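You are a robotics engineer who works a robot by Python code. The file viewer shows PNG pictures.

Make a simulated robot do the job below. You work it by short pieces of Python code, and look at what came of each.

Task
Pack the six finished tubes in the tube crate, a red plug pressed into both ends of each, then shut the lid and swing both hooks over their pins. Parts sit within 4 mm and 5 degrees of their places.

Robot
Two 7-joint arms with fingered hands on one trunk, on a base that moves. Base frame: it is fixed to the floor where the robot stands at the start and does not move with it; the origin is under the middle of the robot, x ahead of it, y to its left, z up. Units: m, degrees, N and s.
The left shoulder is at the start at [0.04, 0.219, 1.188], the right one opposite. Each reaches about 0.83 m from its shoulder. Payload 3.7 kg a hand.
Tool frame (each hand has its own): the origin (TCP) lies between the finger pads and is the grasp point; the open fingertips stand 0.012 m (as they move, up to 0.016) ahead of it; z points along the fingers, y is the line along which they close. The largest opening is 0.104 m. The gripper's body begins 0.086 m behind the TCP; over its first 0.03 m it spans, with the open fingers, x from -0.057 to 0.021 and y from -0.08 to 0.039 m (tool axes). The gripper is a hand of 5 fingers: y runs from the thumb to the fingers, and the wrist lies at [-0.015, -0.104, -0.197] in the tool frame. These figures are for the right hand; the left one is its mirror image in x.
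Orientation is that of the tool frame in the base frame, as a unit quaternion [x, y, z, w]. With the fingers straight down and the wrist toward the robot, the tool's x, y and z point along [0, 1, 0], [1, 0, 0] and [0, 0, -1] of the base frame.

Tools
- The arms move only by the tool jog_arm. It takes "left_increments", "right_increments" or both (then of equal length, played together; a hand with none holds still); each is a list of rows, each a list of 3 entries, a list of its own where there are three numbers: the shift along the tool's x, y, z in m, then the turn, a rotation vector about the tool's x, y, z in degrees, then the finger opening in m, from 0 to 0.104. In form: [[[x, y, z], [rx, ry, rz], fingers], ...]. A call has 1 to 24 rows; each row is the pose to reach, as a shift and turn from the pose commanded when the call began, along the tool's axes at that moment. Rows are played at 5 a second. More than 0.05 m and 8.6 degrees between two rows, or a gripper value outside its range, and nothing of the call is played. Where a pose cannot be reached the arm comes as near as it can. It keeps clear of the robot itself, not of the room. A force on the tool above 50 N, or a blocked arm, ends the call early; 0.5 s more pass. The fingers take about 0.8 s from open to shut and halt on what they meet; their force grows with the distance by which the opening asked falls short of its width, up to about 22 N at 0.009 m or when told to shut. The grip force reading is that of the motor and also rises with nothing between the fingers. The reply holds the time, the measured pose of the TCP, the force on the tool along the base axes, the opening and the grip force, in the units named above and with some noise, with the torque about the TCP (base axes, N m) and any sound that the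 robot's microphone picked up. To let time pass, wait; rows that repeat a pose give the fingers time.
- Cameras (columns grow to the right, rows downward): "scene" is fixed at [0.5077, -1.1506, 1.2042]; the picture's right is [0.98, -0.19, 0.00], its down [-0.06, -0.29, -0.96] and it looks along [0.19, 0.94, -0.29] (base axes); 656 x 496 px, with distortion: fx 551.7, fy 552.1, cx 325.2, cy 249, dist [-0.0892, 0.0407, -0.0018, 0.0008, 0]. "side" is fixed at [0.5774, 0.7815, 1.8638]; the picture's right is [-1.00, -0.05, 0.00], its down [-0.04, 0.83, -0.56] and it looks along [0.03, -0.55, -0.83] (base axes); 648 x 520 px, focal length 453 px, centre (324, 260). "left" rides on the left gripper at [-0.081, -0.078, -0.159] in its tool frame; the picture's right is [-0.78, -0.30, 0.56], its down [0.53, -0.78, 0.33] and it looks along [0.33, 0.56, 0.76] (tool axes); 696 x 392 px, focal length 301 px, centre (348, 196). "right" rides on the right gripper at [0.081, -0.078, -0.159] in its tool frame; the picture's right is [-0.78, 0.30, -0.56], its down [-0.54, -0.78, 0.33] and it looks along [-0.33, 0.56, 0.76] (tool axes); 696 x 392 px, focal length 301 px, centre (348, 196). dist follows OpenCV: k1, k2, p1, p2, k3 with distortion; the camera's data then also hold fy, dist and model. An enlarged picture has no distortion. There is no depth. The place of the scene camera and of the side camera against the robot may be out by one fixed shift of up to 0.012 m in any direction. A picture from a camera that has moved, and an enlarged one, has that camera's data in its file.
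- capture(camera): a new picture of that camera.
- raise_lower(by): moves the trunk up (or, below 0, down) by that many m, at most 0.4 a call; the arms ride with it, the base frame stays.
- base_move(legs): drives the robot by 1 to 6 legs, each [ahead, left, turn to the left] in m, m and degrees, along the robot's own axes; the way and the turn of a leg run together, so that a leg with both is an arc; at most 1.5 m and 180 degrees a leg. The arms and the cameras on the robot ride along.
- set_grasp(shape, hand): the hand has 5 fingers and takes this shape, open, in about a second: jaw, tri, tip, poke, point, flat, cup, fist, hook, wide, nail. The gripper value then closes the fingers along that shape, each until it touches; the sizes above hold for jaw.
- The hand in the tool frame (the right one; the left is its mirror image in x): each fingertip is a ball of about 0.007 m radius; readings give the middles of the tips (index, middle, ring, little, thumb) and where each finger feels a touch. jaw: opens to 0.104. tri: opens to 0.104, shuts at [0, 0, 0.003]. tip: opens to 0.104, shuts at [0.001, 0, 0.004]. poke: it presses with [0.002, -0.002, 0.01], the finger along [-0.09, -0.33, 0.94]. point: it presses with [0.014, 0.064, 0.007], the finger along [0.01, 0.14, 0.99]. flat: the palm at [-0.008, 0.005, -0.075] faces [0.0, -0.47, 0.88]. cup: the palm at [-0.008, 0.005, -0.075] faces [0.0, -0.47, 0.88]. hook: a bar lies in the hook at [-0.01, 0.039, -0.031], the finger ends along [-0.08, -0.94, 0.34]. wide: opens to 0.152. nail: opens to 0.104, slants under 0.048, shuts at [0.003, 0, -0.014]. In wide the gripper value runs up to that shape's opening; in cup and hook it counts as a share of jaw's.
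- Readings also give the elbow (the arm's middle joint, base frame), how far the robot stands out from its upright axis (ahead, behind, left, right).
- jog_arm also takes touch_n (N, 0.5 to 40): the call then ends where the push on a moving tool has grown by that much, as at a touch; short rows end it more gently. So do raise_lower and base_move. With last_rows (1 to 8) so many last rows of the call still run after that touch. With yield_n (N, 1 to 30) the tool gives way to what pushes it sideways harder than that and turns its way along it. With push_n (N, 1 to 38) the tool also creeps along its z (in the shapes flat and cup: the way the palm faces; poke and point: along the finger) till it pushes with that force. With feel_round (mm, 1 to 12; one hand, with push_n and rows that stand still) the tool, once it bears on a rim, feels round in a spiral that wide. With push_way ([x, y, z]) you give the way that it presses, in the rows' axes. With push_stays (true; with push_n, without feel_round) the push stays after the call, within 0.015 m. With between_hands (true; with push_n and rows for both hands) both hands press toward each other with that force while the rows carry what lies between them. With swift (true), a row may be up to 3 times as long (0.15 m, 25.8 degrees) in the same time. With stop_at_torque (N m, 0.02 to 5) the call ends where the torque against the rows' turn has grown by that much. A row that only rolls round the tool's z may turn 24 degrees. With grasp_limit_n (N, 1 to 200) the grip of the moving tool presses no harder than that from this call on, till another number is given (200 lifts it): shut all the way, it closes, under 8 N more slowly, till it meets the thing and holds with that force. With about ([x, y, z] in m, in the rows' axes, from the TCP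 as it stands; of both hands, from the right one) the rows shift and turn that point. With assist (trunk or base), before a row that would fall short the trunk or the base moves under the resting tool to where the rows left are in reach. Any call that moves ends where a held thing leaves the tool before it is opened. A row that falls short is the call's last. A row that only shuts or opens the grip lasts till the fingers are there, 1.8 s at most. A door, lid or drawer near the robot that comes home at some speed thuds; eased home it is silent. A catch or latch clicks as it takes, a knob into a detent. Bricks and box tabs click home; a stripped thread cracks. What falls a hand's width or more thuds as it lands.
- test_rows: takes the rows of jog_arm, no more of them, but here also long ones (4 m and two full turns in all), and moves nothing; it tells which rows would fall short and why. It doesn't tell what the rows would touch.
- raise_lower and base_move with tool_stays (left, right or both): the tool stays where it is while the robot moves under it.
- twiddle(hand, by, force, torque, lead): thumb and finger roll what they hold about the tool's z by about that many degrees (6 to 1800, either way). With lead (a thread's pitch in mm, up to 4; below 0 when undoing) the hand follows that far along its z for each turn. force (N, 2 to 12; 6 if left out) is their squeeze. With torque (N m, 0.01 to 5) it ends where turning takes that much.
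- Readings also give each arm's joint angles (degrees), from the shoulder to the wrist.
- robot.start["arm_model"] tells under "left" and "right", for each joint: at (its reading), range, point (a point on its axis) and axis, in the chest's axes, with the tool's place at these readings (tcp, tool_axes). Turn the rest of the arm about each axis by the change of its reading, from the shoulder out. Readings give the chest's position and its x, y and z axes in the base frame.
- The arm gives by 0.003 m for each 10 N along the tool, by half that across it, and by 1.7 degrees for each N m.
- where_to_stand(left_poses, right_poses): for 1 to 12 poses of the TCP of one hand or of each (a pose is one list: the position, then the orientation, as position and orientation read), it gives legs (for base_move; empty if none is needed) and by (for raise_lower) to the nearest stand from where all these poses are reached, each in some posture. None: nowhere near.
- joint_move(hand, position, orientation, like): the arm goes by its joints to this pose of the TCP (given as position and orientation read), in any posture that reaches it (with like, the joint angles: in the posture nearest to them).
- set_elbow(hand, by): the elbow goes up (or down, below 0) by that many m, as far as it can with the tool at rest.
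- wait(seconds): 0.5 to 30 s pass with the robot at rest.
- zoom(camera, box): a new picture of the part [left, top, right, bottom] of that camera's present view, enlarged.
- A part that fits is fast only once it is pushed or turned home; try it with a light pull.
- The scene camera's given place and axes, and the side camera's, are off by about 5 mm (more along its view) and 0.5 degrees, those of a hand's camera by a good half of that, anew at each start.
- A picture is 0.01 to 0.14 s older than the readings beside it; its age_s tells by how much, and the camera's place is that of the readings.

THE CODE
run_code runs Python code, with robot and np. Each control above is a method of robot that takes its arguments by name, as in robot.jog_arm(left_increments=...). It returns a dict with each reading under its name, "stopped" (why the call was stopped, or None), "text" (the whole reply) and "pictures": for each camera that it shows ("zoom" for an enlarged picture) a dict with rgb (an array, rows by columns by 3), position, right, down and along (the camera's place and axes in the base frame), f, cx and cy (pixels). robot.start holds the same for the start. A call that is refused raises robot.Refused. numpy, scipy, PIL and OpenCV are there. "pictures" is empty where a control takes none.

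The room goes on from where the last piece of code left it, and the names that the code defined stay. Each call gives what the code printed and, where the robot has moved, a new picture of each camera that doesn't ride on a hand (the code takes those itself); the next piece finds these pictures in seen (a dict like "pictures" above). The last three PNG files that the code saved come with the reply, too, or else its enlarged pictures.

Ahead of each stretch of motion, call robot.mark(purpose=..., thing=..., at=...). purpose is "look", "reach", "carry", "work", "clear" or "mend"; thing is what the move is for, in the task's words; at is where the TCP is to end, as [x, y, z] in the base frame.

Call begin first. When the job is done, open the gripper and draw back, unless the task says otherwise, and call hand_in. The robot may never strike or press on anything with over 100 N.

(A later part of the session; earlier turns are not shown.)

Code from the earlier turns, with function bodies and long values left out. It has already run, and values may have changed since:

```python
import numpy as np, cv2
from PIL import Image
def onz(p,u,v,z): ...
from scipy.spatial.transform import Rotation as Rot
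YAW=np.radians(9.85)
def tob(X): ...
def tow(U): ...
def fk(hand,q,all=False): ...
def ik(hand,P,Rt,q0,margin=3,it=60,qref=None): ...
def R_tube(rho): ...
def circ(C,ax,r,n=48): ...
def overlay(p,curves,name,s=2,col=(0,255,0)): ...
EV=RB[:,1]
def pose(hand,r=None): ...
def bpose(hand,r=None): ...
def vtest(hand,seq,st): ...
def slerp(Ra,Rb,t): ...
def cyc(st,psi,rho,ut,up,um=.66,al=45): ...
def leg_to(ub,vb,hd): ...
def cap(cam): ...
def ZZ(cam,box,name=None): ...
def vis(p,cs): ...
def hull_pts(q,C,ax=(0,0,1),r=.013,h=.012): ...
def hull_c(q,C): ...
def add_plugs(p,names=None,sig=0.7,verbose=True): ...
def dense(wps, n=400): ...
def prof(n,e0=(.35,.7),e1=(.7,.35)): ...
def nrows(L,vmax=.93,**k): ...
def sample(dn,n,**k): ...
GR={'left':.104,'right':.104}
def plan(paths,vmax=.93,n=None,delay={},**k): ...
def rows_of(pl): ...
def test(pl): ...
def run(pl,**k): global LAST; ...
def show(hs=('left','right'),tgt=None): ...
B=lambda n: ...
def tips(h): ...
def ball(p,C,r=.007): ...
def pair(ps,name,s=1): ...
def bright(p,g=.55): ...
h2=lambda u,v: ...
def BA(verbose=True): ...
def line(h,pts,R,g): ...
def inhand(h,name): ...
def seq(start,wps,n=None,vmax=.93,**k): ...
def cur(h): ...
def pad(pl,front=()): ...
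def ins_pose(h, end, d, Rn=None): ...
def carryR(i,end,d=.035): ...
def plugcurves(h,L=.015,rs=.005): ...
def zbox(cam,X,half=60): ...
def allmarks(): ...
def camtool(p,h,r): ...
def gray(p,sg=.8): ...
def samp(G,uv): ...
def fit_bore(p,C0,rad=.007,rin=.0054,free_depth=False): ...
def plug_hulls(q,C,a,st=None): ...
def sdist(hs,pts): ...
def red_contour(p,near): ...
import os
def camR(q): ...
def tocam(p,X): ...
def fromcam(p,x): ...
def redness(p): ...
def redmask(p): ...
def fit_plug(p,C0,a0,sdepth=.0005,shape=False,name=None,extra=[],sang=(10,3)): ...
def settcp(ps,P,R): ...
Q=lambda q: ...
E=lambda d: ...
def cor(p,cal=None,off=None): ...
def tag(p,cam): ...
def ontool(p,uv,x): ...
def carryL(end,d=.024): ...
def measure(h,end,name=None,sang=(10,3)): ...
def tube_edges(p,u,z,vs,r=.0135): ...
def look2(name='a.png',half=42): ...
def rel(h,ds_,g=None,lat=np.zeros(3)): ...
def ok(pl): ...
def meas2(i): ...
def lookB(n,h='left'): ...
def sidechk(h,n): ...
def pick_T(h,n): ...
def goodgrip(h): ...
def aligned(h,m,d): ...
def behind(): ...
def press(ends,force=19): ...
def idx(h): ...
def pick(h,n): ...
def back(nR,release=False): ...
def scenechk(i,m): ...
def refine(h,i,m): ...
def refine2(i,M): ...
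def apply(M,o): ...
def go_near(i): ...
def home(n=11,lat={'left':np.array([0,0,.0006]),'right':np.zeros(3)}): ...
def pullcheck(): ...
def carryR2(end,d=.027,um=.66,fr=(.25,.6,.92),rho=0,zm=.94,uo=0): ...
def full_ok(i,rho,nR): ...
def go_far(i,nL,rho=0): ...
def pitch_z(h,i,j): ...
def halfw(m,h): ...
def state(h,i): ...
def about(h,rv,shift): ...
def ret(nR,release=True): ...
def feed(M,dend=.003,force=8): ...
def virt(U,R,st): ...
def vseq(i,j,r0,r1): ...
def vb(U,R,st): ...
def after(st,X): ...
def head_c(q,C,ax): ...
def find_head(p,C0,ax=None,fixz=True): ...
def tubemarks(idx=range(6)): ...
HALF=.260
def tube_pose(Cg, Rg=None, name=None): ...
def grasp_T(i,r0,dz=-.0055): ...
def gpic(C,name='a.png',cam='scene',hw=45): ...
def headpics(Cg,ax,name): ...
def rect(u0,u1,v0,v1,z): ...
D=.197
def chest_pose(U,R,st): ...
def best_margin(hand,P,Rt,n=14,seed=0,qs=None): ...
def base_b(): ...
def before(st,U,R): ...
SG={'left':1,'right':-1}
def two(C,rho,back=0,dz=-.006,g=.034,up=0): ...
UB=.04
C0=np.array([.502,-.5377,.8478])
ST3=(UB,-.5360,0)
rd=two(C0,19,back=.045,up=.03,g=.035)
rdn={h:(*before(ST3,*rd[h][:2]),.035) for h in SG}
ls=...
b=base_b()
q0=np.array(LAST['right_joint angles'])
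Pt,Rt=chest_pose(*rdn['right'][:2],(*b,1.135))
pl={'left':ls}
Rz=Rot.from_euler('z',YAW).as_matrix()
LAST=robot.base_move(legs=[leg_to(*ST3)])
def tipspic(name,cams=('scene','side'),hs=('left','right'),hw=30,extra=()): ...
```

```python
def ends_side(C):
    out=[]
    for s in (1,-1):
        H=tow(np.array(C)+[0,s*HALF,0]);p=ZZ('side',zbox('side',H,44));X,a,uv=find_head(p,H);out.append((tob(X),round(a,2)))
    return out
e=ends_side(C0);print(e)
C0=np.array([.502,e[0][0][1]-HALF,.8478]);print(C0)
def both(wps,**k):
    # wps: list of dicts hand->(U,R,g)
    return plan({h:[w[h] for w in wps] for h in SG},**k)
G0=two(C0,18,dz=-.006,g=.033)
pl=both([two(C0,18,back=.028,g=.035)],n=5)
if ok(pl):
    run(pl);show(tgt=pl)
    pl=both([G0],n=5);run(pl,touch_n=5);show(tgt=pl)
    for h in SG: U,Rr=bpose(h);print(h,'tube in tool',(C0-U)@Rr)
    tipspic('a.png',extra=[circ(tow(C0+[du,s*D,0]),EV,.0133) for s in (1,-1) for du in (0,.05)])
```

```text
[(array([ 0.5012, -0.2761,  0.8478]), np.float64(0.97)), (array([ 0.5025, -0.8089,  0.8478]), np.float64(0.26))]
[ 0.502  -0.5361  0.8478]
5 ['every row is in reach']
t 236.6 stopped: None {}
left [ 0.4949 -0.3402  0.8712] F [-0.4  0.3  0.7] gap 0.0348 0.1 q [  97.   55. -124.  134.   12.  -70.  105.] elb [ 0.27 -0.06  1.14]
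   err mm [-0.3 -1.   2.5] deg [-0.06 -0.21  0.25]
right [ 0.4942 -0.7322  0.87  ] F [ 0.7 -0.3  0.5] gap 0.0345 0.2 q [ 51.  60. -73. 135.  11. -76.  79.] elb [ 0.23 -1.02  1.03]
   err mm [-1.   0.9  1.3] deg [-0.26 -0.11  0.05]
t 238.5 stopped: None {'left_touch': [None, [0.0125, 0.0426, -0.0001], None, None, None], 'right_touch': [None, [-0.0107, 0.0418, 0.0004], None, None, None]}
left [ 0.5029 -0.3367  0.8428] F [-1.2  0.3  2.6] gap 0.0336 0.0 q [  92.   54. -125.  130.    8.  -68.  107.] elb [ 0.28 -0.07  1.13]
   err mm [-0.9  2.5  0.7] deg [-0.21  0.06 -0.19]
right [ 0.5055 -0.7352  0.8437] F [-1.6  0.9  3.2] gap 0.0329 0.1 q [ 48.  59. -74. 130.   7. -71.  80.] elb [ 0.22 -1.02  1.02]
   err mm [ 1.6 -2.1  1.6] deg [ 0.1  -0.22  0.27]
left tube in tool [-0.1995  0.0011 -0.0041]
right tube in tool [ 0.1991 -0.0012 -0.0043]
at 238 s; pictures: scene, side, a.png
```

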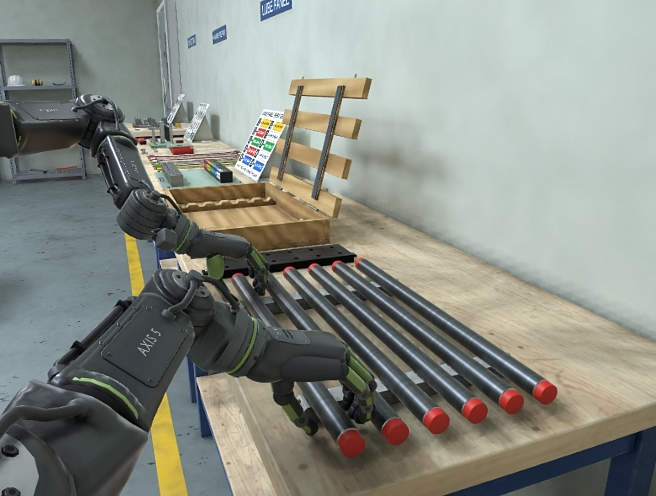

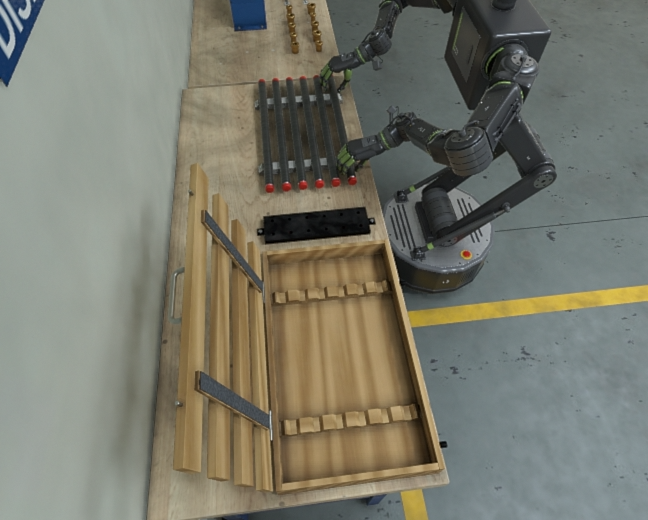

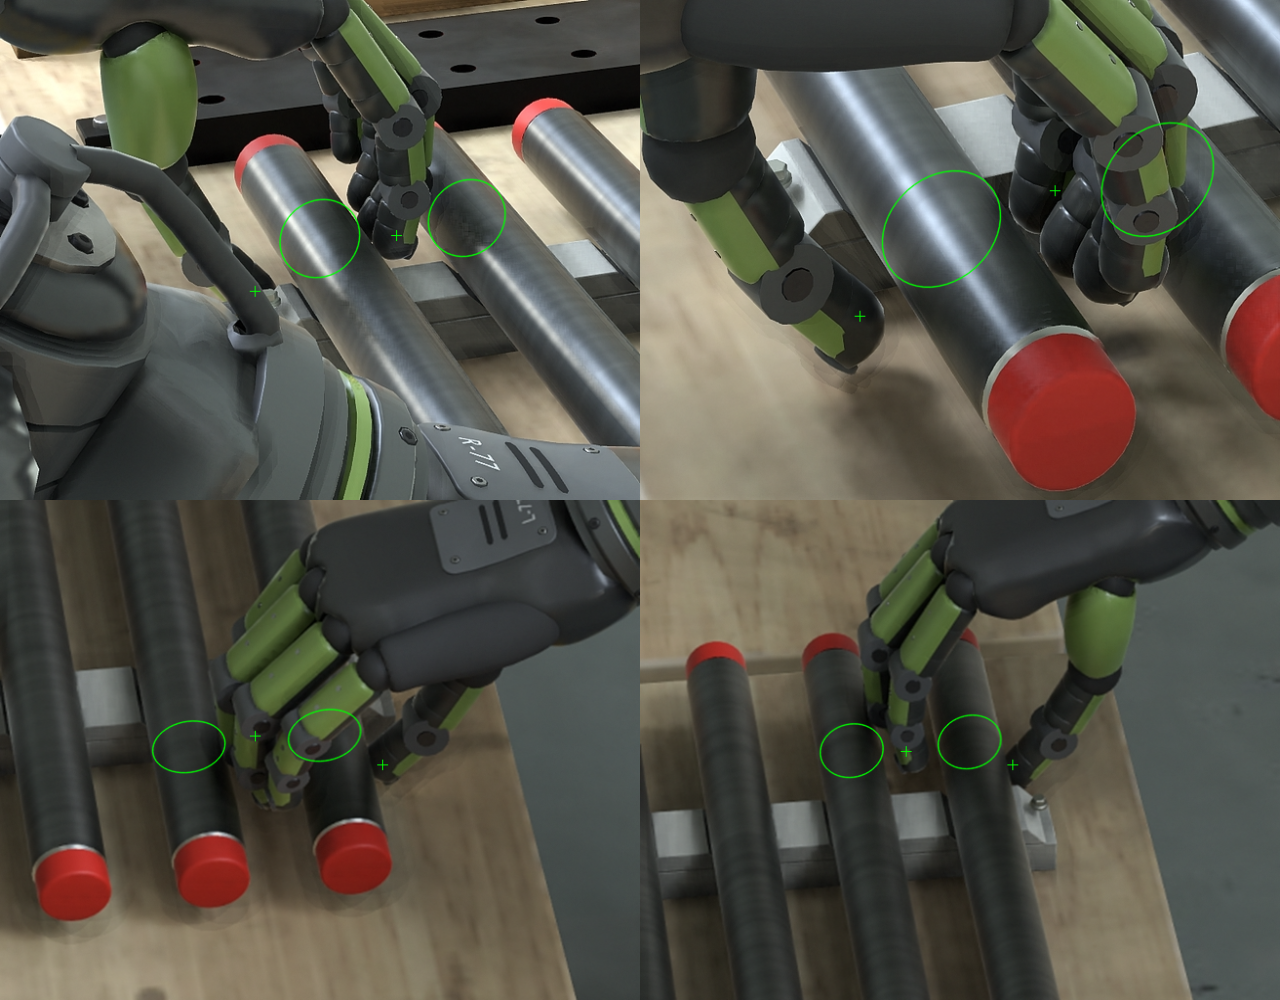

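```python
SLOT=lambda j: np.array([.4885+.05*j,.2616,.8595])
LAST=robot.jog_arm(left_increments=[[[0,0,0],[0,0,0],0.0]],right_increments=[[[0,0,0],[0,0,0],0.0]],grasp_limit_n=200);GR['left']=GR['right']=0
show()
for h in SG: print(LAST[h+'_fingertips'])
def intool(C):
    o={}
    for h in SG:
        U,Rr=bpose(h);o[h]=(C-U)@Rr
    return o
IT=intool(C0);print(IT)
```

```text
t 240.0 stopped: None {'left_touch': [[-0.0062, 0.011, -0.0008], [0.0107, 0.0099, -0.0003], [0.0271, 0.0118, -0.0016], [0.0422, 0.0129, -0.0115], [-0.0011, -0.0123, -0.0035]], 'right_touch': [[0.0066, 0.0116, -0.0011], [-0.0113, 0.0092, -0.0002], [-0.0285, 0.0123, -0.0032], [-0.0436, 0.0137, -0.0117], [0.0002, -0.012, -0.0036]]}
left [ 0.5059 -0.3392  0.8381] F [ 3.7 -0.2 -0.1] gap 0.0142 22.0 q [  92.   54. -125.  130.    8.  -68.  106.] elb [ 0.28 -0.07  1.13]
right [ 0.5044 -0.7348  0.8385] F [ 3.1  0.5 -0.3] gap 0.0166 22.2 q [ 48.  59. -74. 130.   7. -71.  79.] elb [ 0.22 -1.02  1.02]
[[-0.0057, 0.013, 0.0039], [0.011, 0.0134, 0.0043], [0.0276, 0.0163, -0.0006], [0.0437, 0.017, -0.012], [-0.0012, -0.0141, 0.0024]]
[[0.0068, 0.0125, 0.0031], [-0.0114, 0.0139, 0.0033], [-0.0274, 0.0162, 0.0006], [-0.0428, 0.0175, -0.0126], [0.0003, -0.0152, 0.0022]]
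{'left': array([-0.197 ,  0.0012, -0.0105]), 'right': array([ 0.1987,  0.0022, -0.0096])}
at 240 s; pictures: scene, side
```

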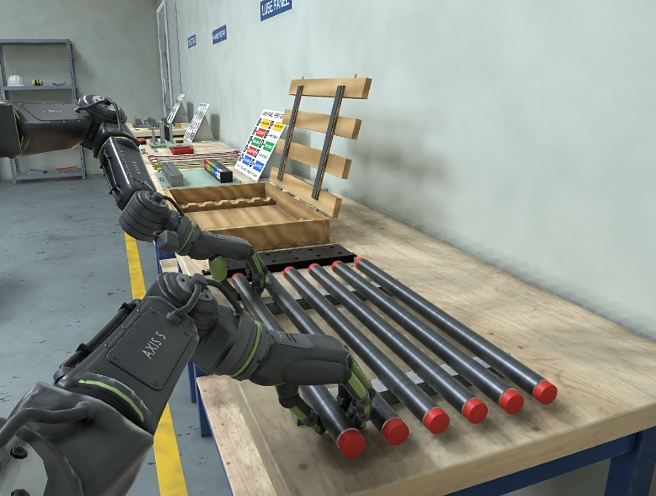

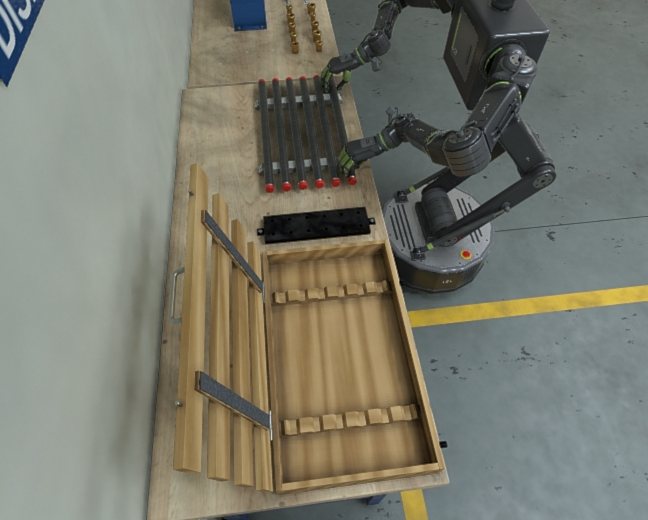

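```python
P,Rw=pose('right')
pg=ZZ('scene',zbox('scene',P+[0,0,.02],52));pg_pose=(P,Rw)
cs=[]
for x in (-.0085,):
    for y in np.arange(-.05,.0501,.01): cs.append(np.array([P+Rw@[x,y,z] for z in (-.06,.01)]))
    for z in np.arange(-.06,.0101,.01): cs.append(np.array([P+Rw@[x,y,z] for y in (-.05,.05)]))
overlay(pg,cs+tips('right'),'a.png',s=2)
overlay(pg,tips('right'),'b.png',s=2)
```

```text
at 240 s; pictures: a.png, b.png
```

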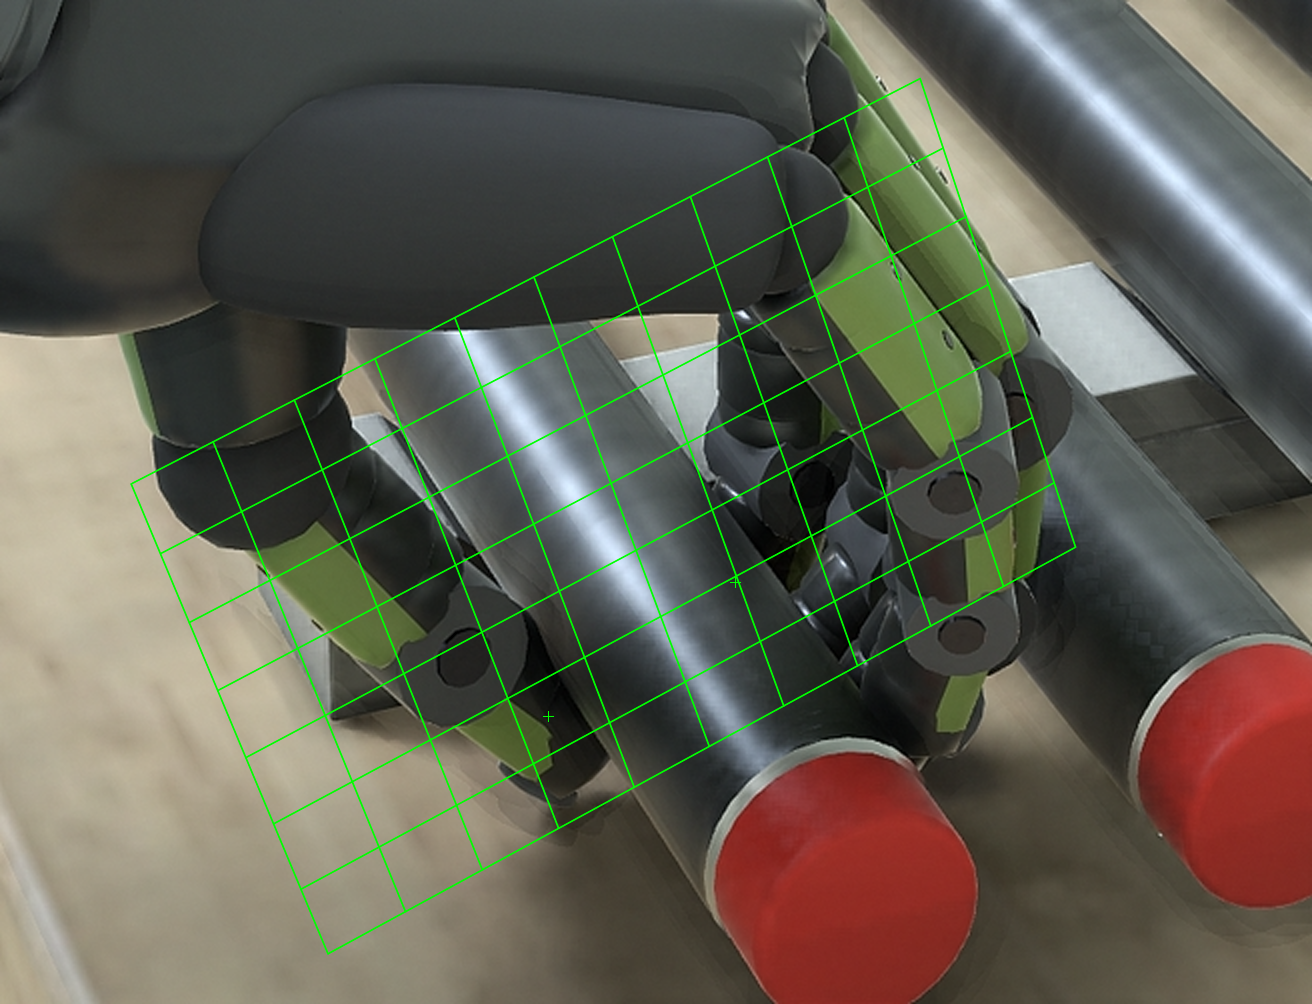

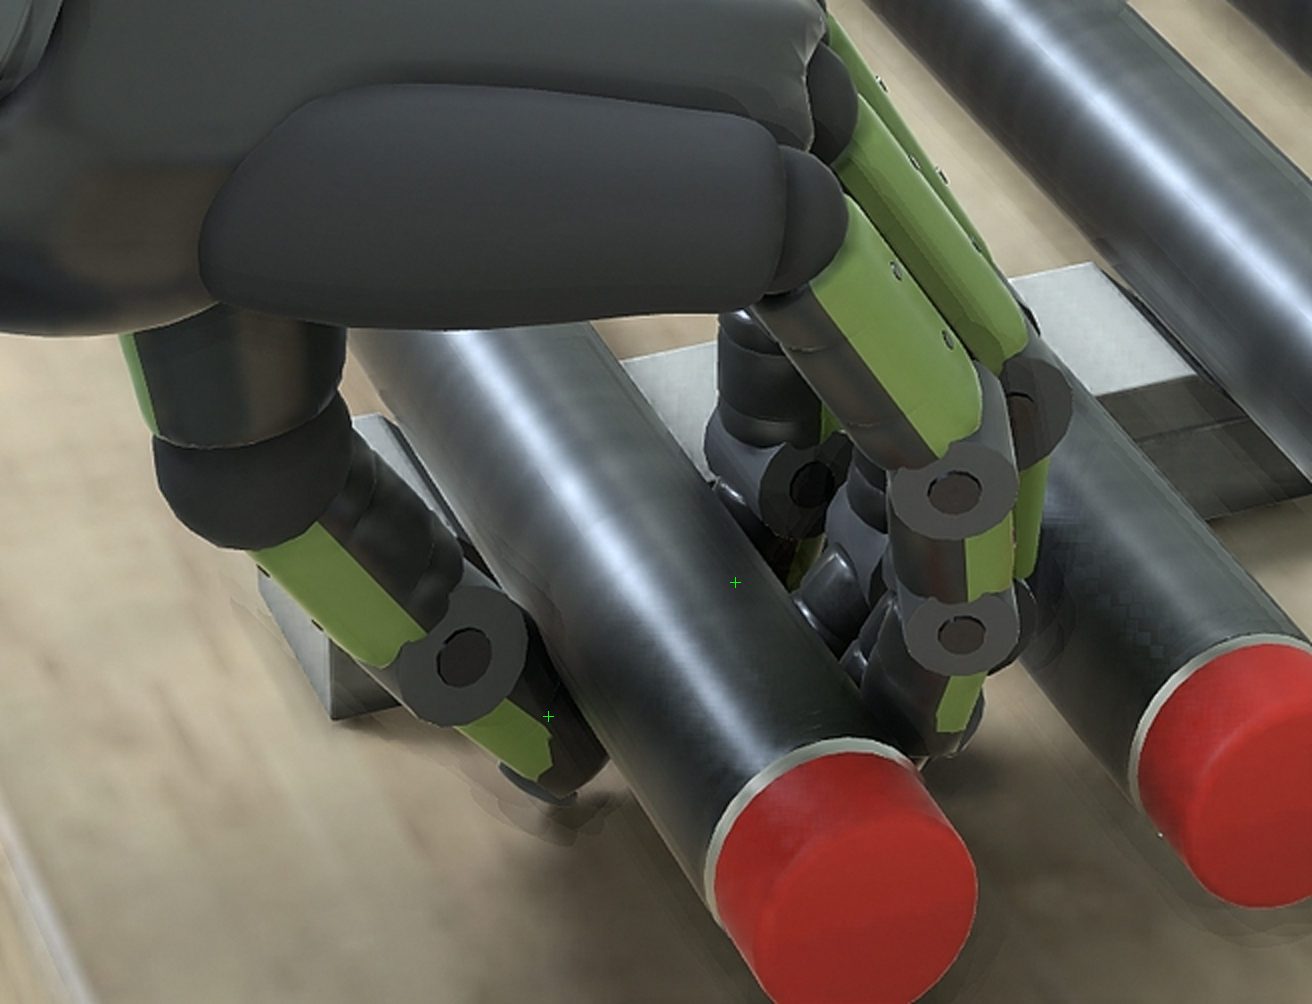

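```python
def hold(C,rho,g=0):
    R=R_tube(rho);return {h:(np.array(C)-R@IT[h],R,g) for h in SG}
def tubeC():
    return {h:bpose(h)[0]+bpose(h)[1]@(IT[h]*[0,1,1]) for h in SG}
ZC=.937
robot.mark(purpose='carry',thing='first finished tube, to the front notches of the tube crate',at=list(map(float,tow(hold(SLOT(0),-20)['left'][0]))))
pl=both([hold(C0+[-.002,0,.032],16),hold([.4905,C0[1],ZC],-20)],e0=(.2,.45,.75),vmax=.8)
if ok(pl):
    run(pl);show(tgt=pl);print(tubeC())
    for h in SG: print(LAST[h+'_fingertips'])
```

```text
9 ['every row is in reach']
t 242.5 stopped: None {'left_touch': [[-0.0068, 0.0119, -0.0026], [0.0105, 0.0101, 0.0003], [0.0276, 0.0116, -0.0023], [0.0422, 0.0135, -0.0123], [0.0001, -0.011, -0.0041]], 'right_touch': [[0.0065, 0.0109, -0.0009], [-0.0112, 0.0109, 0.0], [-0.0274, 0.0121, -0.0025], [-0.0436, 0.0137, -0.0119], [0.0001, -0.0119, -0.005]]}
left [ 0.4835 -0.3382  0.9315] F [  0.6   0.6 -10.8] gap 0.0135 22.0 q [ 114.   49. -116.  113.   86.  -68.   64.] elb [ 0.28 -0.09  1.21]
   err mm [-2.3  1.   4. ] deg [-0.39  0.15  0.03]
right [ 0.4847 -0.7355  0.9321] F [ 0.  -1.7 -9.8] gap 0.0154 21.8 q [ 72.  50. -64. 114.  69. -96.  58.] elb [ 0.29 -0.99  1.08]
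   err mm [-0.4 -0.6  3.3] deg [ 0.44 -0.02 -0.37]
{'left': array([ 0.4882, -0.3381,  0.941 ]), 'right': array([ 0.4901, -0.7356,  0.9403])}
[[-0.0057, 0.013, 0.0039], [0.0106, 0.012, 0.0035], [0.0276, 0.0163, -0.0006], [0.0417, 0.0178, -0.0122], [-0.0003, -0.0138, 0.0019]]
[[0.0059, 0.0123, 0.0026], [-0.0114, 0.0139, 0.0033], [-0.0274, 0.0162, 0.0006], [-0.043, 0.0174, -0.0124], [-0.0001, -0.0133, 0.0013]]
at 242 s; pictures: scene, side
```

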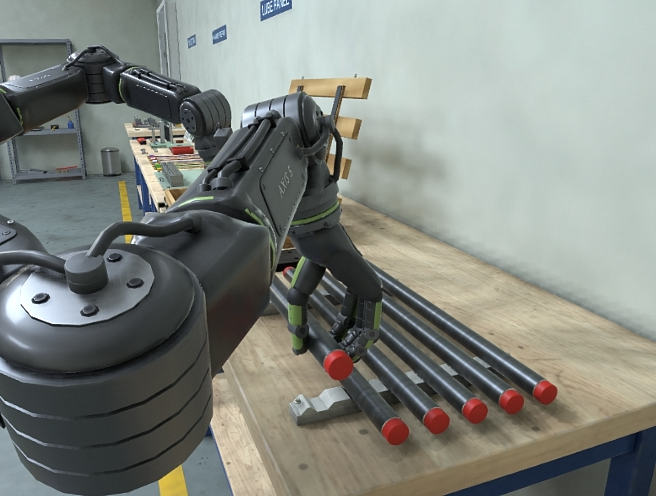

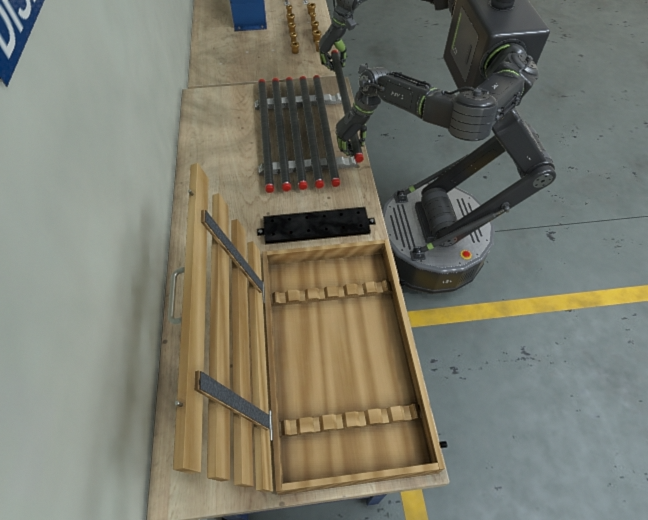

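```python
def drive_to(vmid,cur_v=None):
    global LAST
    b=base_b();cv=np.mean([bpose(h)[0][1] for h in SG]) if cur_v is None else cur_v
    LAST=robot.base_move(legs=[leg_to(UB+.002,b[1]+vmid-cv,0)])
    return LAST
drive_to(.2616);show();print(base_b(),tubeC())
def headpics2(name):
    tc=tubeC();ax=tc['left']-tc['right'];ax/=np.linalg.norm(ax)
    Cg=np.mean([bpose(h)[0]+bpose(h)[1]@IT[h] for h in SG],0);print('tube middle',Cg,'axis',ax)
    ims=[]
    for sg in (1,-1):
        Hg=tow(Cg+sg*HALF*ax);aw=tow(ax)
        for cam,hw in (('side',44),('scene',42)):
            p=ZZ(cam,zbox(cam,Hg,hw))
            overlay(p,[circ(Hg+aw*t,aw,.013) for t in(-.006,.006)],'t.png',s=2);ims.append(np.array(Image.open('t.png'))[280:720,400:900])
    os.remove('t.png');Image.fromarray(np.concatenate([np.concatenate(ims[:2],1),np.concatenate(ims[2:],1)],0)).save(name);return Cg,ax
Cg,ax=headpics2('a.png')
tipspic('b.png',hw=40)
```

```text
t 246.8 stopped: None {'left_touch': [[-0.0063, 0.012, -0.0023], [0.0116, 0.0094, 0.0005], [0.0281, 0.0126, -0.0024], [0.0426, 0.014, -0.0115], [-0.0002, -0.0112, -0.0046]], 'right_touch': [[0.0065, 0.0109, -0.0009], [-0.0104, 0.0102, 0.0002], [-0.0267, 0.0121, -0.003], [-0.0432, 0.0139, -0.0119], [0.0007, -0.0128, -0.0042]]}
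left [0.481  0.4658 0.9295] F [  0.8   2.2 -10. ] gap 0.0122 22.3 q [ 114.   49. -116.  113.   86.  -68.   64.] elb [0.29 0.72 1.22]
right [0.4812 0.0694 0.9309] F [-0.1 -0.9 -9.1] gap 0.0144 21.6 q [ 72.  50. -64. 114.  69. -96.  58.] elb [ 0.29 -0.19  1.08]
[0.0343 0.2678 0.15  ] {'left': array([0.4857, 0.4659, 0.939 ]), 'right': array([0.4865, 0.0693, 0.9391])}
tube middle [0.4865 0.2684 0.9405] axis [-0.0021  1.     -0.0004]
at 247 s; pictures: scene, side, a.png, b.png
```

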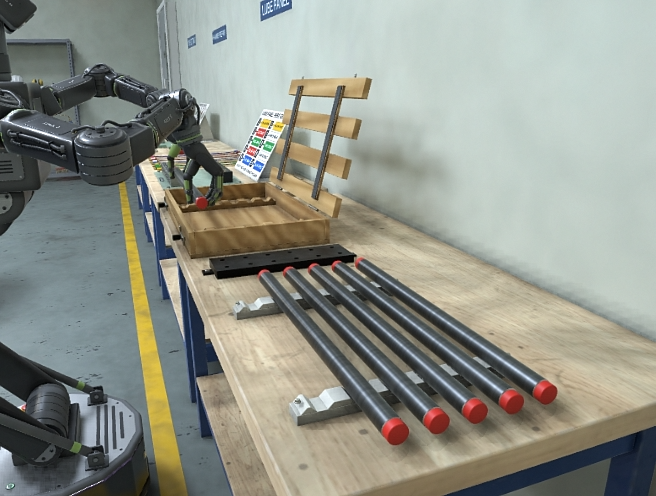

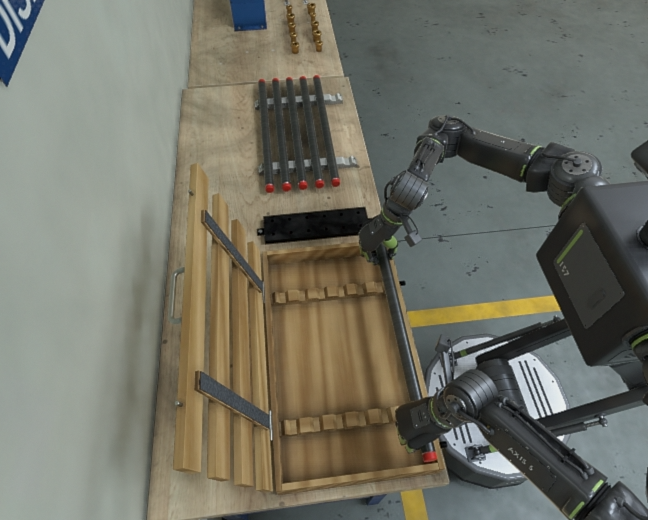

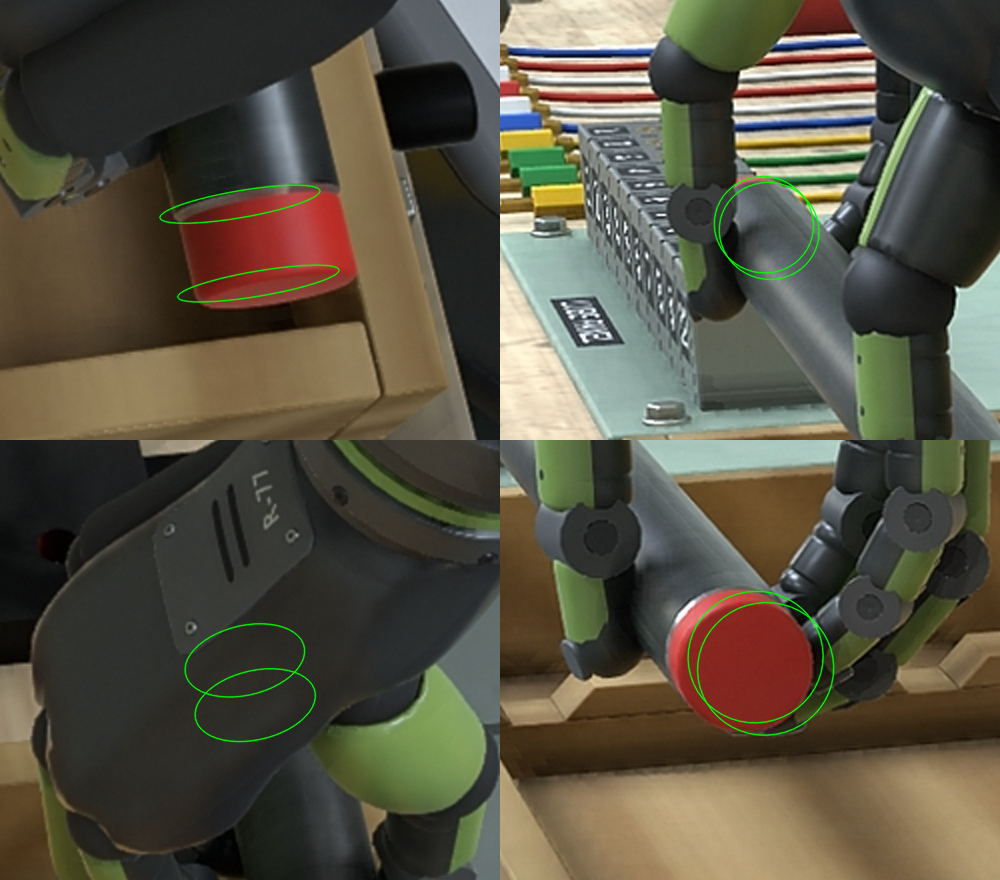

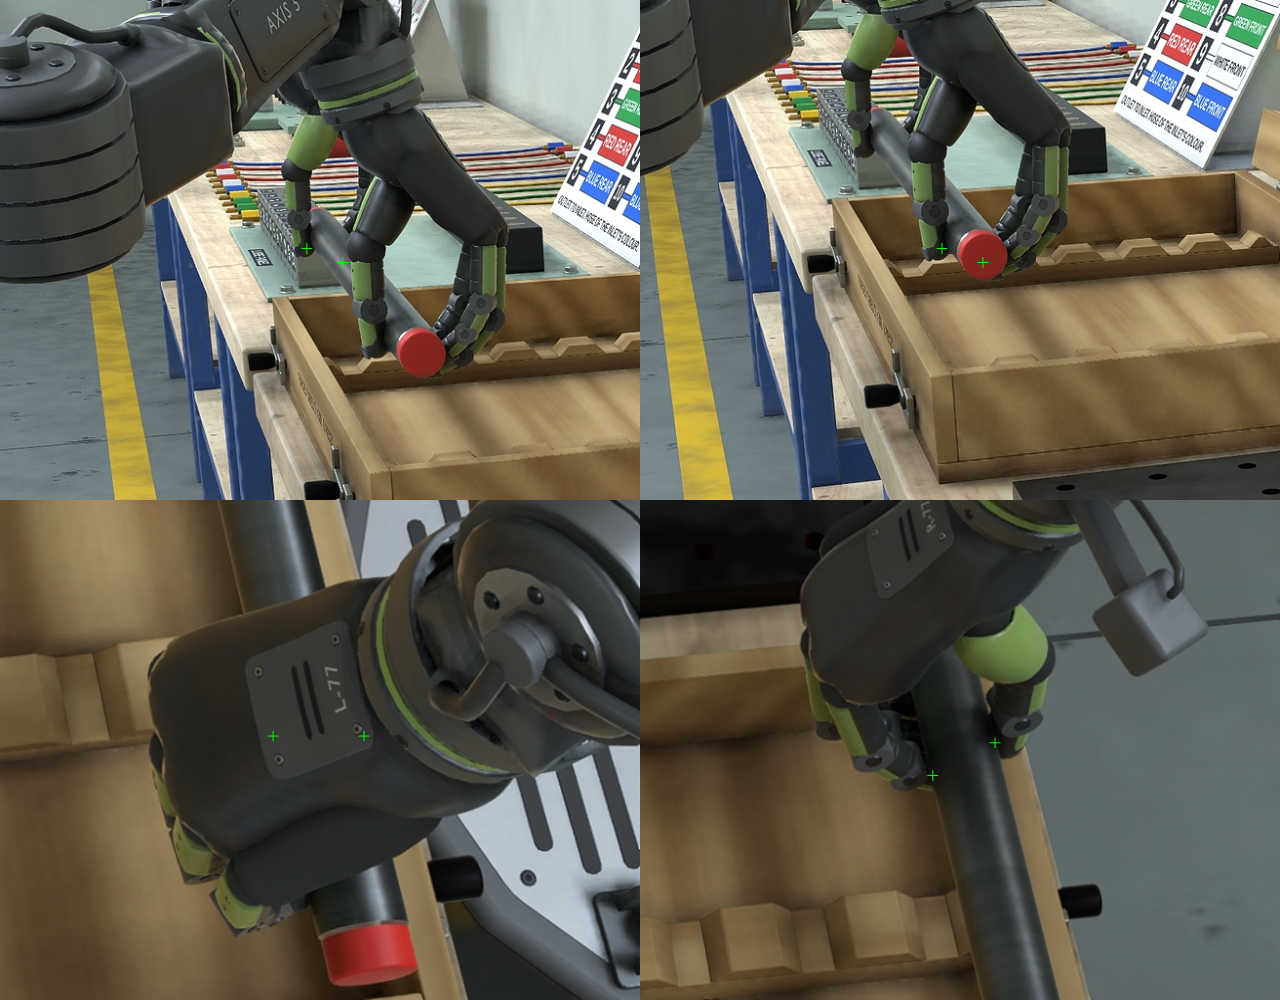

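```python
def onv(q,uv,v):
    o=np.array(q['position']);X=onz(q,*uv,.5);d=X-o;return o+d*((v-o@EV)/(d@EV))
def measure_tube(verbose=True):
    tc=tubeC();ax=tc['left']-tc['right'];ax/=np.linalg.norm(ax)
    Cg=np.mean([bpose(h)[0]+bpose(h)[1]@IT[h] for h in SG],0)
    Hr=Cg-HALF*ax;Hl=Cg+HALF*ax
    p=ZZ('scene',zbox('scene',tow(Hr),42));X,a1,uv=find_head(p,tow(Hr));dr=tob(onv(cor(p),uv,Hr[1]))-Hr
    p=ZZ('side',zbox('side',tow(Hl),44));X,a2,uv=find_head(p,tow(Hl+[0,0,dr[2]]));dl=tob(X)-Hl
    if verbose: print('middle',Cg,'off right mm',(dr*1e3).round(1),round(a1,2),'off left mm',(dl*1e3).round(1),round(a2,2))
    return Cg,dr,dl
Cg,dr,dl=measure_tube()
OF=np.array([(dr[0]+dl[0])/2,dl[1],dr[2]]);print(OF)
pl=both([hold(SLOT(0)-OF+[.002,0,.05],-20),hold(SLOT(0)-OF+[.0015,0,.022],-20)],n=5)
if ok(pl):
    run(pl);show(tgt=pl);Cg,dr,dl=measure_tube();headpics2('a.png')
```

```text
middle [0.4865 0.2684 0.9405] off right mm [-3.6  0.   0.5] 1.01 off left mm [-2.7  1.6  0.5] 1.07
[-0.0032  0.0016  0.0005]
5 ['every row is in reach']
t 248.3 stopped: None {'left_touch': [[-0.0075, 0.0122, -0.0021], [0.0116, 0.0103, 0.0001], [0.0271, 0.0121, -0.0027], [0.0419, 0.0136, -0.012], [-0.0006, -0.0114, -0.0039]], 'right_touch': [[0.0067, 0.0111, -0.0011], [-0.0108, 0.0099, 0.0004], [-0.0267, 0.0126, -0.003], [-0.0432, 0.0136, -0.0123], [-0.0005, -0.012, -0.0037]]}
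left [0.4886 0.4548 0.8743] F [ 0.1  2.3 -9.8] gap 0.0123 22.0 q [ 106.   46. -118.  111.   78.  -63.   68.] elb [0.3  0.7  1.19]
   err mm [ 0.1 -2.2  2.8] deg [-0.07  0.12 -0.03]
right [0.488  0.0588 0.8727] F [  0.6  -2.  -10.1] gap 0.0147 21.9 q [ 66.  51. -67. 112.  63. -89.  56.] elb [ 0.28 -0.19  1.06]
   err mm [ 0.2 -2.6 -0.1] deg [-0.01 -0.3   0.03]
middle [0.4932 0.2576 0.8825] off right mm [-3.3  0.   7.4] 0.61 off left mm [-1.5  2.8  7.4] 1.04
tube middle [0.4932 0.2576 0.8825] axis [-0.0001  1.      0.0072]
at 248 s; pictures: scene, side, a.png
```

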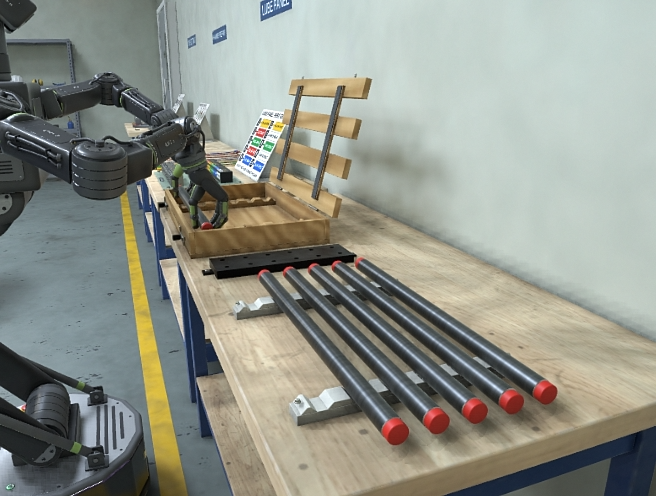

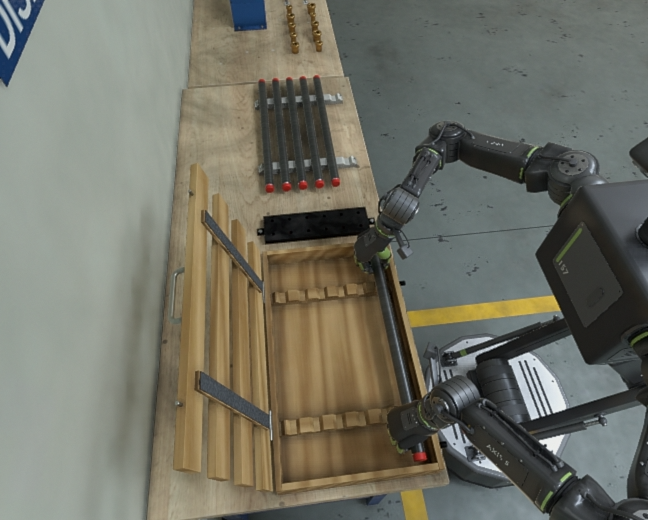

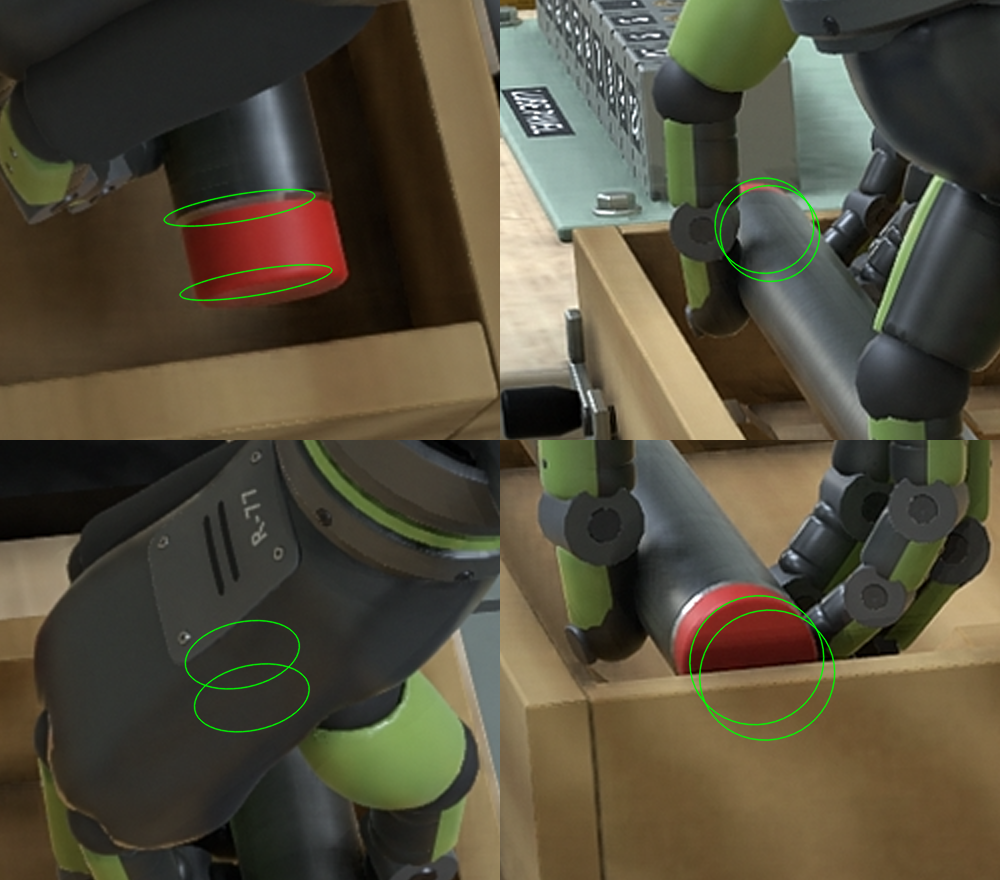

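```python
OF=np.array([-.003,.0016,.0005])
pl=both([hold(SLOT(0)-OF+[.0005,0,-.003],-20)],n=5,e0=(.7,),e1=(.6,.4))
run(pl,touch_n=6);show(tgt=pl);print(tubeC());Cg,ax=headpics2('a.png')
for h in SG: print(LAST[h+'_fingertips'])
```

```text
t 250.0 stopped: stopped in row 5 (left hand): the force on the tool changed by as much as was asked; the commanded pose now lies on the row's line, as far along as the tool got {'left_touch': [[-0.0067, 0.0108, -0.0032], [0.0123, 0.0088, 0.0], [0.0275, 0.012, -0.0036], [0.0439, 0.0143, -0.012], [-0.0007, -0.0123, -0.0043]], 'right_touch': [[0.0071, 0.0119, -0.0013], [-0.0108, 0.0099, 0.0005], [-0.0272, 0.012, -0.0029], [-0.0427, 0.0134, -0.0116], [0.0004, -0.0118, -0.0043]]}
left [0.4883 0.4572 0.8518] F [ -1.2   1.7 -10.1] gap 0.0121 21.4 q [ 105.   46. -121.  111.   75.  -60.   70.] elb [0.3  0.7  1.18]
   err mm [1.  0.2 5.3] deg [-0.09 -0.21  0.05]
right [0.4869 0.0623 0.8535] F [ 0.7 -2.9 -9.2] gap 0.0149 21.7 q [ 64.  51. -68. 111.  61. -87.  56.] elb [ 0.28 -0.19  1.05]
   err mm [0.3 1.  5.7] deg [0.17 0.01 0.  ]
{'left': array([0.493 , 0.4572, 0.8613]), 'right': array([0.4923, 0.0623, 0.8617])}
tube middle [0.4927 0.2606 0.862 ] axis [ 0.0017  1.     -0.001 ]
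[[-0.0072, 0.0123, 0.0042], [0.0119, 0.0121, 0.0036], [0.0271, 0.0157, 0.0002], [0.0435, 0.0189, -0.0137], [-0.0009, -0.0137, 0.0018]]
[[0.0059, 0.0134, 0.0029], [-0.011, 0.0132, 0.0022], [-0.0274, 0.0164, -0.0009], [-0.0432, 0.018, -0.0123], [-0.0001, -0.0133, 0.0013]]
at 250 s; pictures: scene, side, a.png
```

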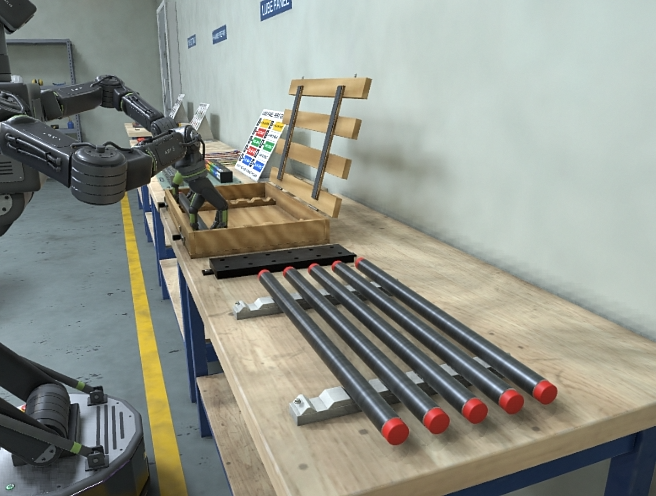

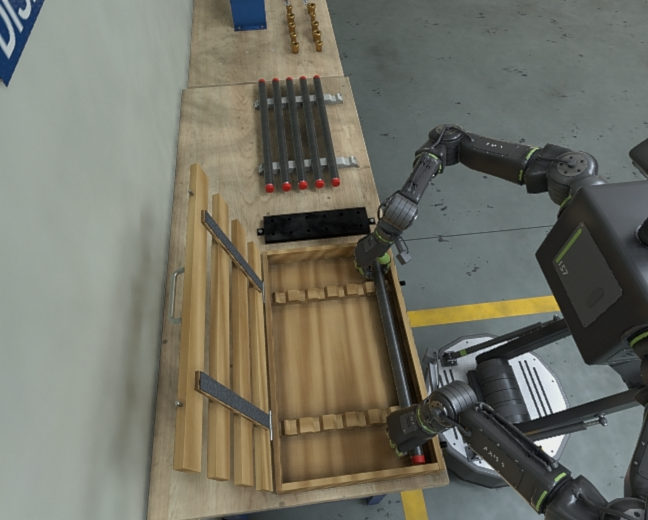

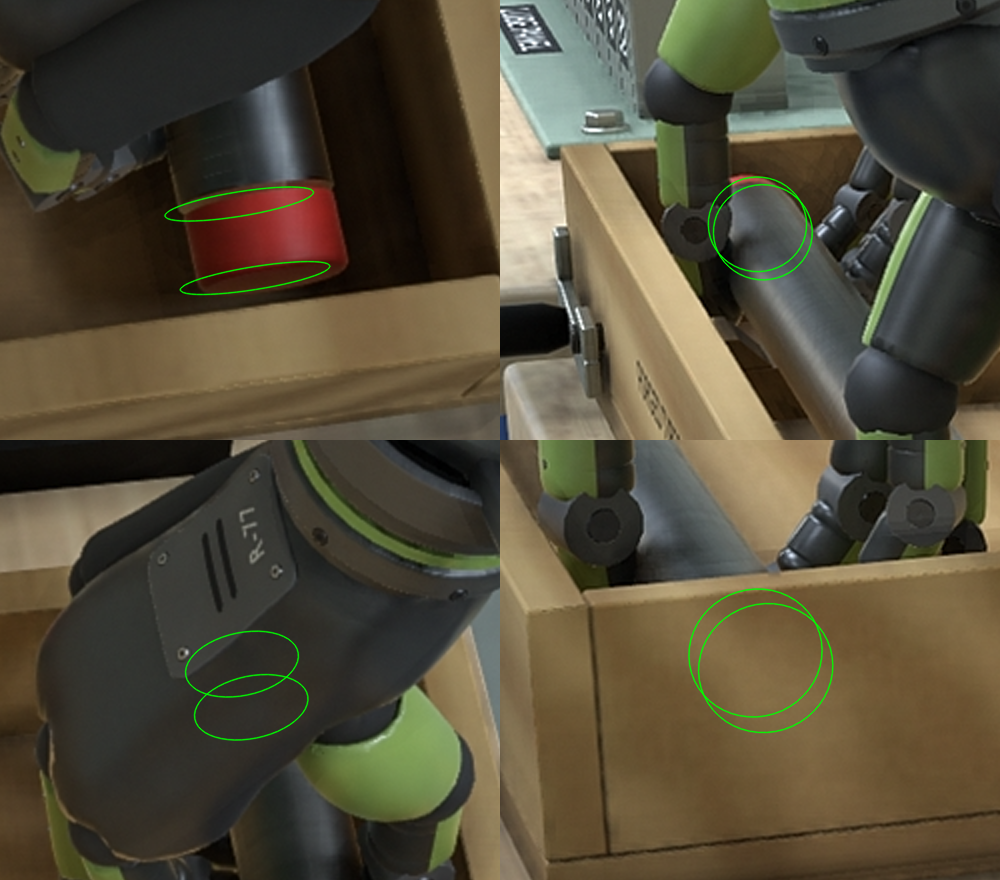

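```python
def shifted(d,dv): return {h:(d[h][0]+dv,d[h][1],d[h][2]) for h in d}
def setg(d,g): return {h:(d[h][0],d[h][1],g) for h in d}
def rows2(lst): return {h:[d[h] for d in lst] for h in SG}
def cat(*pls): return {h:sum([p[h] for p in pls],[]) for h in SG}
def flow(start,wps,**k):
    dn={h:dense([start[h]]+[w[h] for w in wps]) for h in SG};kk={a:b for a,b in k.items() if a in('e0','e1')}
    N=k.get('n') or max(nrows(d[0][-1],k.get('vmax',.93),**kk) for d in dn.values())
    return {h:sample(dn[h],N,**kk) for h in SG}
Cs=np.array([.4917,.2612,.8592]);H0=hold(Cs,-20);Rp=R_tube(-20)
lst=[setg(H0,0),setg(H0,.016)]
for s in (.25,.5,.75,1):
    g=.016+.018*s;lst.append(setg(shifted(H0,Rp[:,1]*(g-.016)*.42+[0,0,.011*s]),g))
lst.append(shifted(lst[-1],[0,0,.010]))
Cn=np.array([.552,.2612,.8478])
rdy=two(Cn,20,back=.045,up=.055,g=.04)
pl=cat(rows2(lst),flow(lst[-1],[shifted(lst[-1],[.003,0,.03]),rdy],e0=(.45,.7)))
robot.mark(purpose='clear',thing='first finished tube',at=list(map(float,tow(rdy['left'][0]))))
if ok(pl):
    run(pl);show(tgt=pl)
    def slotpic(js,name):
        ims=[]
        for s in (1,-1):
            X=tow([.4885+.05*np.mean(js),.2616+s*.225,.86]);p=ZZ('side',zbox('side',X,45))
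            overlay(p,[circ(tow(SLOT(j)+[0,s*t,0]),EV,.013) for j in js for t in (.254,.266)],'t.png',s=1);ims.append(np.array(Image.open('t.png')))
        os.remove('t.png');m=min(i.shape[0] for i in ims);Image.fromarray(np.concatenate([i[:m] for i in ims],1)).save(name)
    slotpic([0],'a.png')
```

```text
15 ['every row is in reach']
t 253.5 stopped: None {}
left [0.5382 0.459  0.9387] F [ 0.8 -0.4  0.4] gap 0.0386 0.1 q [ 106.   54. -120.  130.   25.  -67.   98.] elb [0.27 0.73 1.19]
   err mm [-0.5  0.8 -0.7] deg [ 0.29 -0.06  0.17]
right [0.5392 0.0647 0.9398] F [-0.6 -0.5  0.4] gap 0.04 0.1 q [ 60.  58. -66. 130.  24. -76.  71.] elb [ 0.24 -0.21  1.05]
   err mm [0.6 0.5 0.4] deg [ 0.03  0.14 -0.13]
at 253 s; pictures: scene, side, a.png
```

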